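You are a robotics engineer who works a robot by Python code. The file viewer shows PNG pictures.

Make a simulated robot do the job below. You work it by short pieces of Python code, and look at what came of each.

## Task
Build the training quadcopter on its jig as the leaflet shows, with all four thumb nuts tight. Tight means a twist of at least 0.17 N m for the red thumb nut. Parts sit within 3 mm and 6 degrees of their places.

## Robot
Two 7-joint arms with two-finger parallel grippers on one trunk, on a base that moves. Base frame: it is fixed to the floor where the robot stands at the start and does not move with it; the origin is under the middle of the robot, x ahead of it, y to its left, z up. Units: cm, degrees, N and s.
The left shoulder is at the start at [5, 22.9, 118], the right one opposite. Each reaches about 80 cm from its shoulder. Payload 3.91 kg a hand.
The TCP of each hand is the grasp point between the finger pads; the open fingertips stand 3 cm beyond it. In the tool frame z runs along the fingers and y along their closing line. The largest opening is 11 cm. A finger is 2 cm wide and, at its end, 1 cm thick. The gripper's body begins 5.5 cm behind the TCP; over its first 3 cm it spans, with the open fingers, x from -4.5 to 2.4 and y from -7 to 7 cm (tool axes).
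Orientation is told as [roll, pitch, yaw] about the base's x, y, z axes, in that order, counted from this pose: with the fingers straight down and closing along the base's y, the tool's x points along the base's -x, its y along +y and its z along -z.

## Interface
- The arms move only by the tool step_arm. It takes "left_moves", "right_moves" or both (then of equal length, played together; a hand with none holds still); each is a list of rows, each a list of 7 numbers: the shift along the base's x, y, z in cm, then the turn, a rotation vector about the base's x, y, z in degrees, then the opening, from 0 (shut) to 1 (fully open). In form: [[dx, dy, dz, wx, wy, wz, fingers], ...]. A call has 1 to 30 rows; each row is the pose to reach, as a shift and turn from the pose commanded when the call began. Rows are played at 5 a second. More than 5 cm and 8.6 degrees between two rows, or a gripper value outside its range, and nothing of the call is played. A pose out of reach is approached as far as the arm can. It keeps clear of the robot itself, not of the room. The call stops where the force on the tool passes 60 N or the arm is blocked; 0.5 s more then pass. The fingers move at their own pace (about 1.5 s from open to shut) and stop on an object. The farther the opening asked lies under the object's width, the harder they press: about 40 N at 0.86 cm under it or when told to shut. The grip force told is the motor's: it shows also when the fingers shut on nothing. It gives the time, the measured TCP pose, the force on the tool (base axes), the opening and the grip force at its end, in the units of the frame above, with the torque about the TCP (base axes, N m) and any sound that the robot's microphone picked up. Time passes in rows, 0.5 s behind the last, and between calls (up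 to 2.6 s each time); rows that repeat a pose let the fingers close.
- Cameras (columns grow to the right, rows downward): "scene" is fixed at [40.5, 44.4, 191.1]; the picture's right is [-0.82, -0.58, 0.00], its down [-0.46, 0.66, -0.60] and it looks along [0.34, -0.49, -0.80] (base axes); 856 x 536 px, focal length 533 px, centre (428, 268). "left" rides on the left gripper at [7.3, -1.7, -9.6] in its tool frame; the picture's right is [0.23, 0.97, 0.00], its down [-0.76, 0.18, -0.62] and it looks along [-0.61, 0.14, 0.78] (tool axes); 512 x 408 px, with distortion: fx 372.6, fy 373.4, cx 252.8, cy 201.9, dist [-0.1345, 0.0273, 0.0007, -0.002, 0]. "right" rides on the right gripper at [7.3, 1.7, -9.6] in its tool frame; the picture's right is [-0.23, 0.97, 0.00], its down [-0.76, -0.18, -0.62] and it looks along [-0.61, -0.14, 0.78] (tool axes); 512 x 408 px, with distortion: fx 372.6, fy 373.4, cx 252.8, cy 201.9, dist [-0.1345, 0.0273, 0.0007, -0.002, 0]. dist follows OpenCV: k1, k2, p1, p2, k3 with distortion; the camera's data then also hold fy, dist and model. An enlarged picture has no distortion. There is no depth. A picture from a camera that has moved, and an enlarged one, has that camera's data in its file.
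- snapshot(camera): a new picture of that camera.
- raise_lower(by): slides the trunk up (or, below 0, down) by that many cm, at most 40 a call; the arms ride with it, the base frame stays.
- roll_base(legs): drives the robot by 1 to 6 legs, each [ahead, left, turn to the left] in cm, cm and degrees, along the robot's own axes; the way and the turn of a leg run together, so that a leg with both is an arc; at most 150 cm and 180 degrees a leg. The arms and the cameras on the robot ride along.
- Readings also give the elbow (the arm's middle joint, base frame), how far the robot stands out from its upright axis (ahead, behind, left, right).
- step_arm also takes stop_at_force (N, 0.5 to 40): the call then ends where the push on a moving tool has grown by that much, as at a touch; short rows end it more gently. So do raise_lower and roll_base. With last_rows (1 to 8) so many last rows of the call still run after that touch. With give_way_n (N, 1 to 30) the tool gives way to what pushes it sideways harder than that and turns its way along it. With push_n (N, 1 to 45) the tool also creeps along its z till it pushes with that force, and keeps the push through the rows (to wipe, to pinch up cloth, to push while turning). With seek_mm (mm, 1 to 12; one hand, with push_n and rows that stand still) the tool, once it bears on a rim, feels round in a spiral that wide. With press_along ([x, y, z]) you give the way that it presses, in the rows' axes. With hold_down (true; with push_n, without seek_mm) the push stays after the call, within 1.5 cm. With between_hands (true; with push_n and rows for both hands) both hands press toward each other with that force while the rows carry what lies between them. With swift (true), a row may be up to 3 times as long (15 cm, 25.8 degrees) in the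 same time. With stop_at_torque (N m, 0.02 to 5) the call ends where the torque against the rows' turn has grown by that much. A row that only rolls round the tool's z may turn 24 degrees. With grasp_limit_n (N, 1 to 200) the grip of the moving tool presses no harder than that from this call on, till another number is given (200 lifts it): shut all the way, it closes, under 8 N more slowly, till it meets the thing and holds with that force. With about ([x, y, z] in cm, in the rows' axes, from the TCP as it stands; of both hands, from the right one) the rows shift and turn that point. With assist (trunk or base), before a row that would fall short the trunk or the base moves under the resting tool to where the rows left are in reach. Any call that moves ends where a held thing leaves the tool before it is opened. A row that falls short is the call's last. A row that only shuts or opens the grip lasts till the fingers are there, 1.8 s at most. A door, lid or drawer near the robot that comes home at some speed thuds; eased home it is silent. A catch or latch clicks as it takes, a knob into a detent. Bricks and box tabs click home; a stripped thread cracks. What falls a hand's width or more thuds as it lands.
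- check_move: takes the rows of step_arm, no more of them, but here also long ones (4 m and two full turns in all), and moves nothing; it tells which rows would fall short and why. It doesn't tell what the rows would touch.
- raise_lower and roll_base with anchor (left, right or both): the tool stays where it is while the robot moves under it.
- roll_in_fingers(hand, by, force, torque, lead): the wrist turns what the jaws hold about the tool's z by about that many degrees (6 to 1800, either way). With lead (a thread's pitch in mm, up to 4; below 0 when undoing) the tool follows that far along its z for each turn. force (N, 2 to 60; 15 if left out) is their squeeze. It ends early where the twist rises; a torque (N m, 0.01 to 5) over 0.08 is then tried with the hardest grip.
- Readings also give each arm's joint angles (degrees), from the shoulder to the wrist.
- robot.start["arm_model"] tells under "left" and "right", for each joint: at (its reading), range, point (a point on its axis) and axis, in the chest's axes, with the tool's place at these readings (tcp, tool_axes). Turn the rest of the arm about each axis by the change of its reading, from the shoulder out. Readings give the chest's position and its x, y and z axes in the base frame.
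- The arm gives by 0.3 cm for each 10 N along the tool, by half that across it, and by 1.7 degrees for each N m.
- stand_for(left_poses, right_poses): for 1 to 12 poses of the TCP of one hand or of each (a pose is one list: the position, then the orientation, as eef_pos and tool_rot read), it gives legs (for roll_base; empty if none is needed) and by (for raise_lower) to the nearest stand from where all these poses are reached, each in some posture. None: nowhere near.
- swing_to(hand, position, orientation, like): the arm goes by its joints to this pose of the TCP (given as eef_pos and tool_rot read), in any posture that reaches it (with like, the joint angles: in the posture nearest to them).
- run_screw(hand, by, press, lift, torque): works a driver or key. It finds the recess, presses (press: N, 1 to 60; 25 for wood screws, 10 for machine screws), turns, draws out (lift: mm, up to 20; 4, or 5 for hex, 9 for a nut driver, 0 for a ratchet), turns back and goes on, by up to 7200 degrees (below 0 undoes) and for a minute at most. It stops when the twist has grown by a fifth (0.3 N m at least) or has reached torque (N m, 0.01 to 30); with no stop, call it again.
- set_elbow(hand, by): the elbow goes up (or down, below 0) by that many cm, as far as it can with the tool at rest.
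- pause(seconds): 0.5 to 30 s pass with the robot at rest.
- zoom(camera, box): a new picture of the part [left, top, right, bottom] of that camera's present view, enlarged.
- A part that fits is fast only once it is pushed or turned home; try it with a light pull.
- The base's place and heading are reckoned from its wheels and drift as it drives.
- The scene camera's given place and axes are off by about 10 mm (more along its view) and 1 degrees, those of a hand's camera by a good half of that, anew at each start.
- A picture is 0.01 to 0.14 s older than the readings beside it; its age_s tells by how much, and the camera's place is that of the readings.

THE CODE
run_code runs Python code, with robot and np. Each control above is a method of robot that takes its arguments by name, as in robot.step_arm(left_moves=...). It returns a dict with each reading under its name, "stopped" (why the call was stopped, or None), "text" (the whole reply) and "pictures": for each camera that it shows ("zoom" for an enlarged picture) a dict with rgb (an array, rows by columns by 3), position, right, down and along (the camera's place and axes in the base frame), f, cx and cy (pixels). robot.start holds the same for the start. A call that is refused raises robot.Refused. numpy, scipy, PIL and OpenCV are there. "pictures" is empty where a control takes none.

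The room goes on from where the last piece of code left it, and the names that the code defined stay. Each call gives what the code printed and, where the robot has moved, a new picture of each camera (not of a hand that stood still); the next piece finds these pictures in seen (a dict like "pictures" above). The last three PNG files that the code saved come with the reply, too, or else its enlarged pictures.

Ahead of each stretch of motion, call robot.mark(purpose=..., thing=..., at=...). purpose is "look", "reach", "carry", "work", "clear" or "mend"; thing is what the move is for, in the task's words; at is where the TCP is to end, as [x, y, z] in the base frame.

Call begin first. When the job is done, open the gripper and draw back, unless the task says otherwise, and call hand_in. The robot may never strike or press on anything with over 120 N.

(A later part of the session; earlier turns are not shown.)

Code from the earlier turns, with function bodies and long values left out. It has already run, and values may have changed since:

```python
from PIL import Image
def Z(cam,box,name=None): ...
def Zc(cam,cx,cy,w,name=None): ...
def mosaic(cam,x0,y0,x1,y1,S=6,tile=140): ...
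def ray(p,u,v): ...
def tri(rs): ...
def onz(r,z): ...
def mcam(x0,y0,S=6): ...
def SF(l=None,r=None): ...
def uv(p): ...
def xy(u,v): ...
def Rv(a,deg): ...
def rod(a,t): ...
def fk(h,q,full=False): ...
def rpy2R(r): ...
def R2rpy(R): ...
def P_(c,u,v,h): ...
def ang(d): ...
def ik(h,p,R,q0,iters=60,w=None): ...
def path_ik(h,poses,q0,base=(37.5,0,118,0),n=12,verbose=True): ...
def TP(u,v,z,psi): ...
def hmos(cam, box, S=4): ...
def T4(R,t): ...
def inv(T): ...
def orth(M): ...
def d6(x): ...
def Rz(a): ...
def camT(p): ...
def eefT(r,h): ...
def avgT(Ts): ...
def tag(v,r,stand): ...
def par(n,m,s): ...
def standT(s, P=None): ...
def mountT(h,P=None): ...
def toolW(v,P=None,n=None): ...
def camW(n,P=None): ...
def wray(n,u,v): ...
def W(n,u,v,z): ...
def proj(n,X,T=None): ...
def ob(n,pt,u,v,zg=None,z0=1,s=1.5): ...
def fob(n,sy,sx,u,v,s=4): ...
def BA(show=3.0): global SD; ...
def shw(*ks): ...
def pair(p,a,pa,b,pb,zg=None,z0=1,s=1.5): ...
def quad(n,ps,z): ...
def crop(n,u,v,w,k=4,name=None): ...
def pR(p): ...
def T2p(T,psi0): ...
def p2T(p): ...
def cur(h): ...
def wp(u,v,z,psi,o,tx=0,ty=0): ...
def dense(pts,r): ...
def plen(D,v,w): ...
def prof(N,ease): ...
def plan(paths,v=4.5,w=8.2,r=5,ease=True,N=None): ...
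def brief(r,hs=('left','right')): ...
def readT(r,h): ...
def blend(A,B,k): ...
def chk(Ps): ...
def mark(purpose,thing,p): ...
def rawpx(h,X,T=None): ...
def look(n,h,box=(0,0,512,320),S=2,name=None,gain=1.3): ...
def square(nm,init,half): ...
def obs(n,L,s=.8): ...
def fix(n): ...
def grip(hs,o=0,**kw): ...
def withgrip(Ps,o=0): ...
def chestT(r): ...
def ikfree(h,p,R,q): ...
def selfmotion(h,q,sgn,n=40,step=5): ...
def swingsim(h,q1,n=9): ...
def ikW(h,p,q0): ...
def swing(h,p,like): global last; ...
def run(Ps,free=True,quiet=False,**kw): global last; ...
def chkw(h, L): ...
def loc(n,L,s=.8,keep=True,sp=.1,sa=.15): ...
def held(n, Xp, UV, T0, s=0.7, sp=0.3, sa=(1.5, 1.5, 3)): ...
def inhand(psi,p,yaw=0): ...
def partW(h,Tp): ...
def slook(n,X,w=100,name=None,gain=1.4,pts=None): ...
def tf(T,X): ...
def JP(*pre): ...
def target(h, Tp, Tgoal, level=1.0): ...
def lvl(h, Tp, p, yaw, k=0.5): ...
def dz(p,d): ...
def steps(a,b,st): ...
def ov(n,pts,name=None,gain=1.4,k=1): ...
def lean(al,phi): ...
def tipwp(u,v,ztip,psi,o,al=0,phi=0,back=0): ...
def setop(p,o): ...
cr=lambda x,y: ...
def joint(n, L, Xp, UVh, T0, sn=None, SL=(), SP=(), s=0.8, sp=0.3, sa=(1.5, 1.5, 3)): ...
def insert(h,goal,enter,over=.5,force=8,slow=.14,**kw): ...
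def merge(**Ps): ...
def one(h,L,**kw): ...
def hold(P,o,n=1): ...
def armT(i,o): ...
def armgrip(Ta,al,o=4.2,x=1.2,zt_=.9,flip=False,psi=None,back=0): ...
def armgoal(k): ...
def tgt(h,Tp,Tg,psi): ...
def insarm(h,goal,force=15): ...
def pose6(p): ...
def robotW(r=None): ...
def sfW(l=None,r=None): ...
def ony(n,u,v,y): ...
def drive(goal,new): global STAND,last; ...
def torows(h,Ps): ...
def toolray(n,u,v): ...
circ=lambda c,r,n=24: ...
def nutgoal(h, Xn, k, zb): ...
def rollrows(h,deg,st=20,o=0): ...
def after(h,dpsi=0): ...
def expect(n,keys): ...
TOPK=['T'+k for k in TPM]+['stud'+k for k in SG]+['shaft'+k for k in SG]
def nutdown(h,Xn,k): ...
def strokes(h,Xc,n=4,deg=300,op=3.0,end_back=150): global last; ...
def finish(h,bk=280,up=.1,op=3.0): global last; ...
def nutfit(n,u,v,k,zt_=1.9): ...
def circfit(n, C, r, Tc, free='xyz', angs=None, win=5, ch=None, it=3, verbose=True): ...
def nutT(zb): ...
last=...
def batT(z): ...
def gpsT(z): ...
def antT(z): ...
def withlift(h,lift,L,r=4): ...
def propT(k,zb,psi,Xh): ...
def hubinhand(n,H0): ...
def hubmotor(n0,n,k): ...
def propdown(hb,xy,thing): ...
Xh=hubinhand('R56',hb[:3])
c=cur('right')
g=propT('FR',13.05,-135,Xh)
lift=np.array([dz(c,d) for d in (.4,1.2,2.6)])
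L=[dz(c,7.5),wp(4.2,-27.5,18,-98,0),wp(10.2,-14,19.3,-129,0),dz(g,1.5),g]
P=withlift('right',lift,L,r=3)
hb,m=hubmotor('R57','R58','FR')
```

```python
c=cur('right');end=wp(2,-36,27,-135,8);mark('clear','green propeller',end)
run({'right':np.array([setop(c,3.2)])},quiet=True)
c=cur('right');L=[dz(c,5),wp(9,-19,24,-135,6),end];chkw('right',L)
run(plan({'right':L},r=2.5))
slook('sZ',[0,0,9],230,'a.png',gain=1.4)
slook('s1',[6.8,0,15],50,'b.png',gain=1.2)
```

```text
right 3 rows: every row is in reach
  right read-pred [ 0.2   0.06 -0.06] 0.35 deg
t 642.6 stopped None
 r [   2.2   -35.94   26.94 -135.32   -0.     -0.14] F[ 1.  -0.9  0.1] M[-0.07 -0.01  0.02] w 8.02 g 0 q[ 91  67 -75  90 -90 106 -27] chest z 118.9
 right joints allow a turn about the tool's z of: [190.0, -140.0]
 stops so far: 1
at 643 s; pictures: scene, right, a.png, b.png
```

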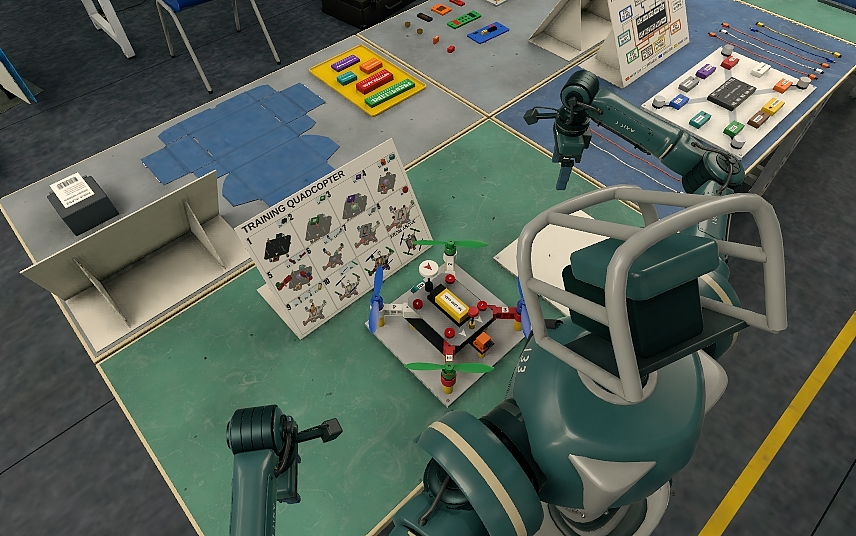

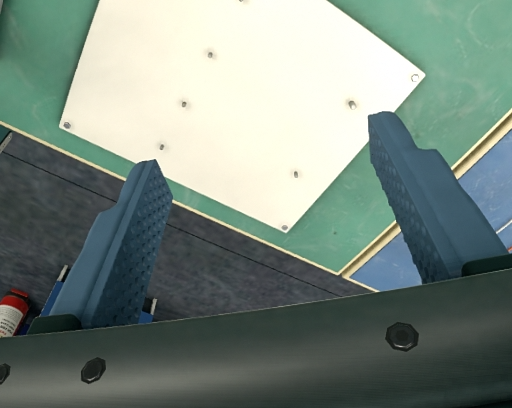

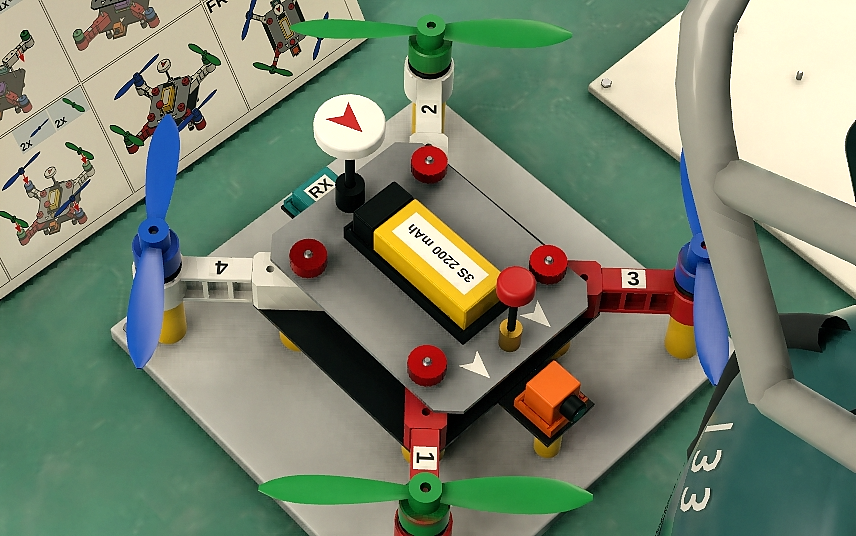

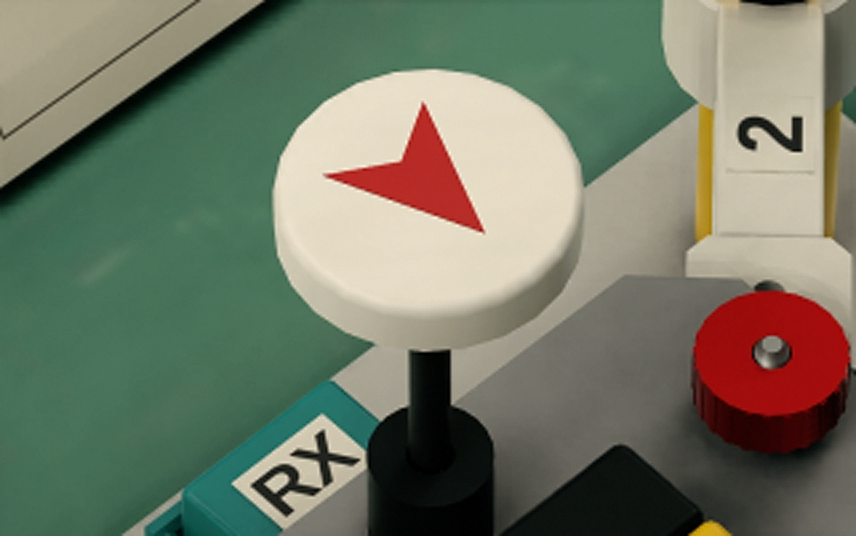

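```python
A=[W('s1',u,v,16.98) for u,v in [(486,234),(322,175),(423,100),(401,161)]];print('GPS',np.round(A,2).tolist(),'heading',ang((A[0]-(A[1]+A[2])/2)[:2]),ang((A[1]-A[2])[:2])+90)
for k,a,b,h in [('FR',(292,26),(572,36),(431,25)),('NL',(259,488),(593,497),(425,487)),('FL',(168,115),(138,368),(154,229))]:
    print(k,'blade dir',ang((W('sZ',*a,11.8)-W('sZ',*b,11.8))[:2])%180,'hub',W('sZ',*h,12.4))
a=robot.start['pictures']['scene']['rgb'];b=robot.snapshot(camera='scene')['pictures']['scene']['rgb']
Image.fromarray(np.vstack([a,b])).save('a.png')
print(last['left_width'],last['right_width'])
```

```text
GPS [[5.6, 0.05, 16.98], [7.83, 0.97, 16.98], [7.84, -0.89, 16.98], [7.28, 0.04, 16.98]] heading 179.9 180.2
FR blade dir 44.2 hub [ 11.36 -11.25  12.4 ]
NL blade dir 45.2 hub [-11.32  11.41  12.4 ]
FL blade dir 134.8 hub [11.31 11.36 12.4 ]
5.08 8.02
at 643 s; pictures: a.png
```

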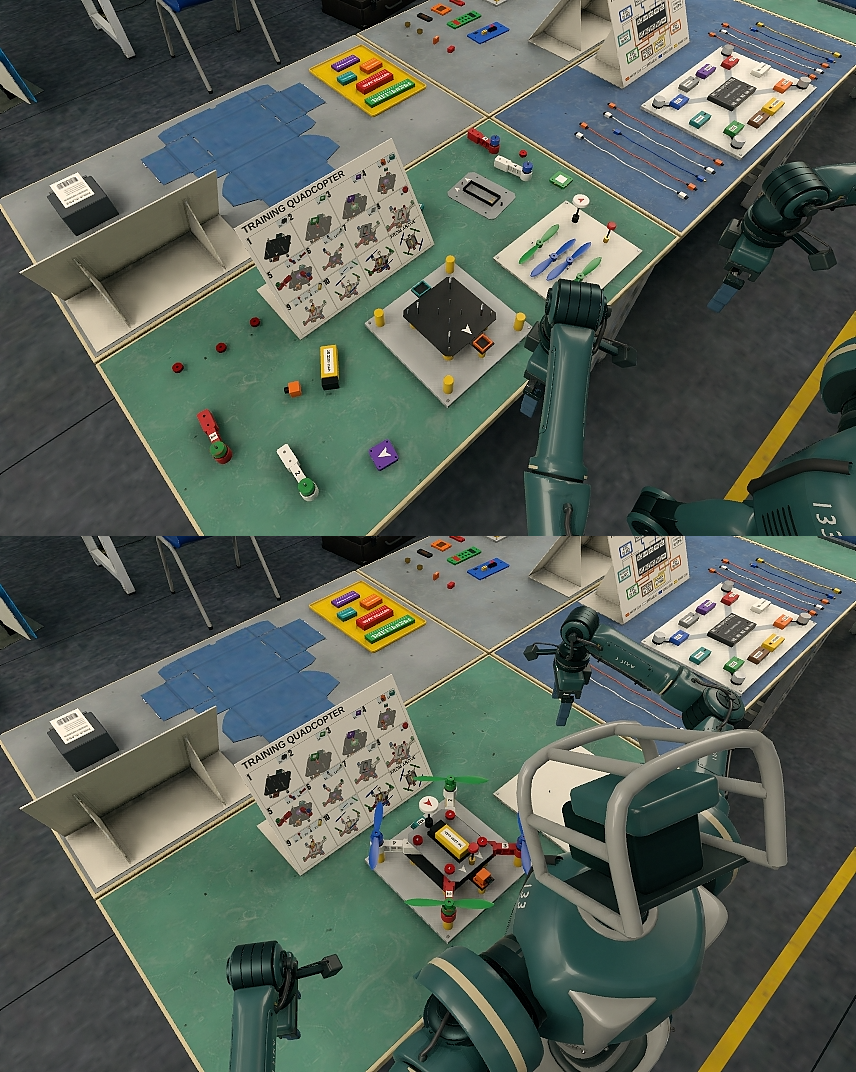

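Request:
hand_in()

```text
Handed in.
```

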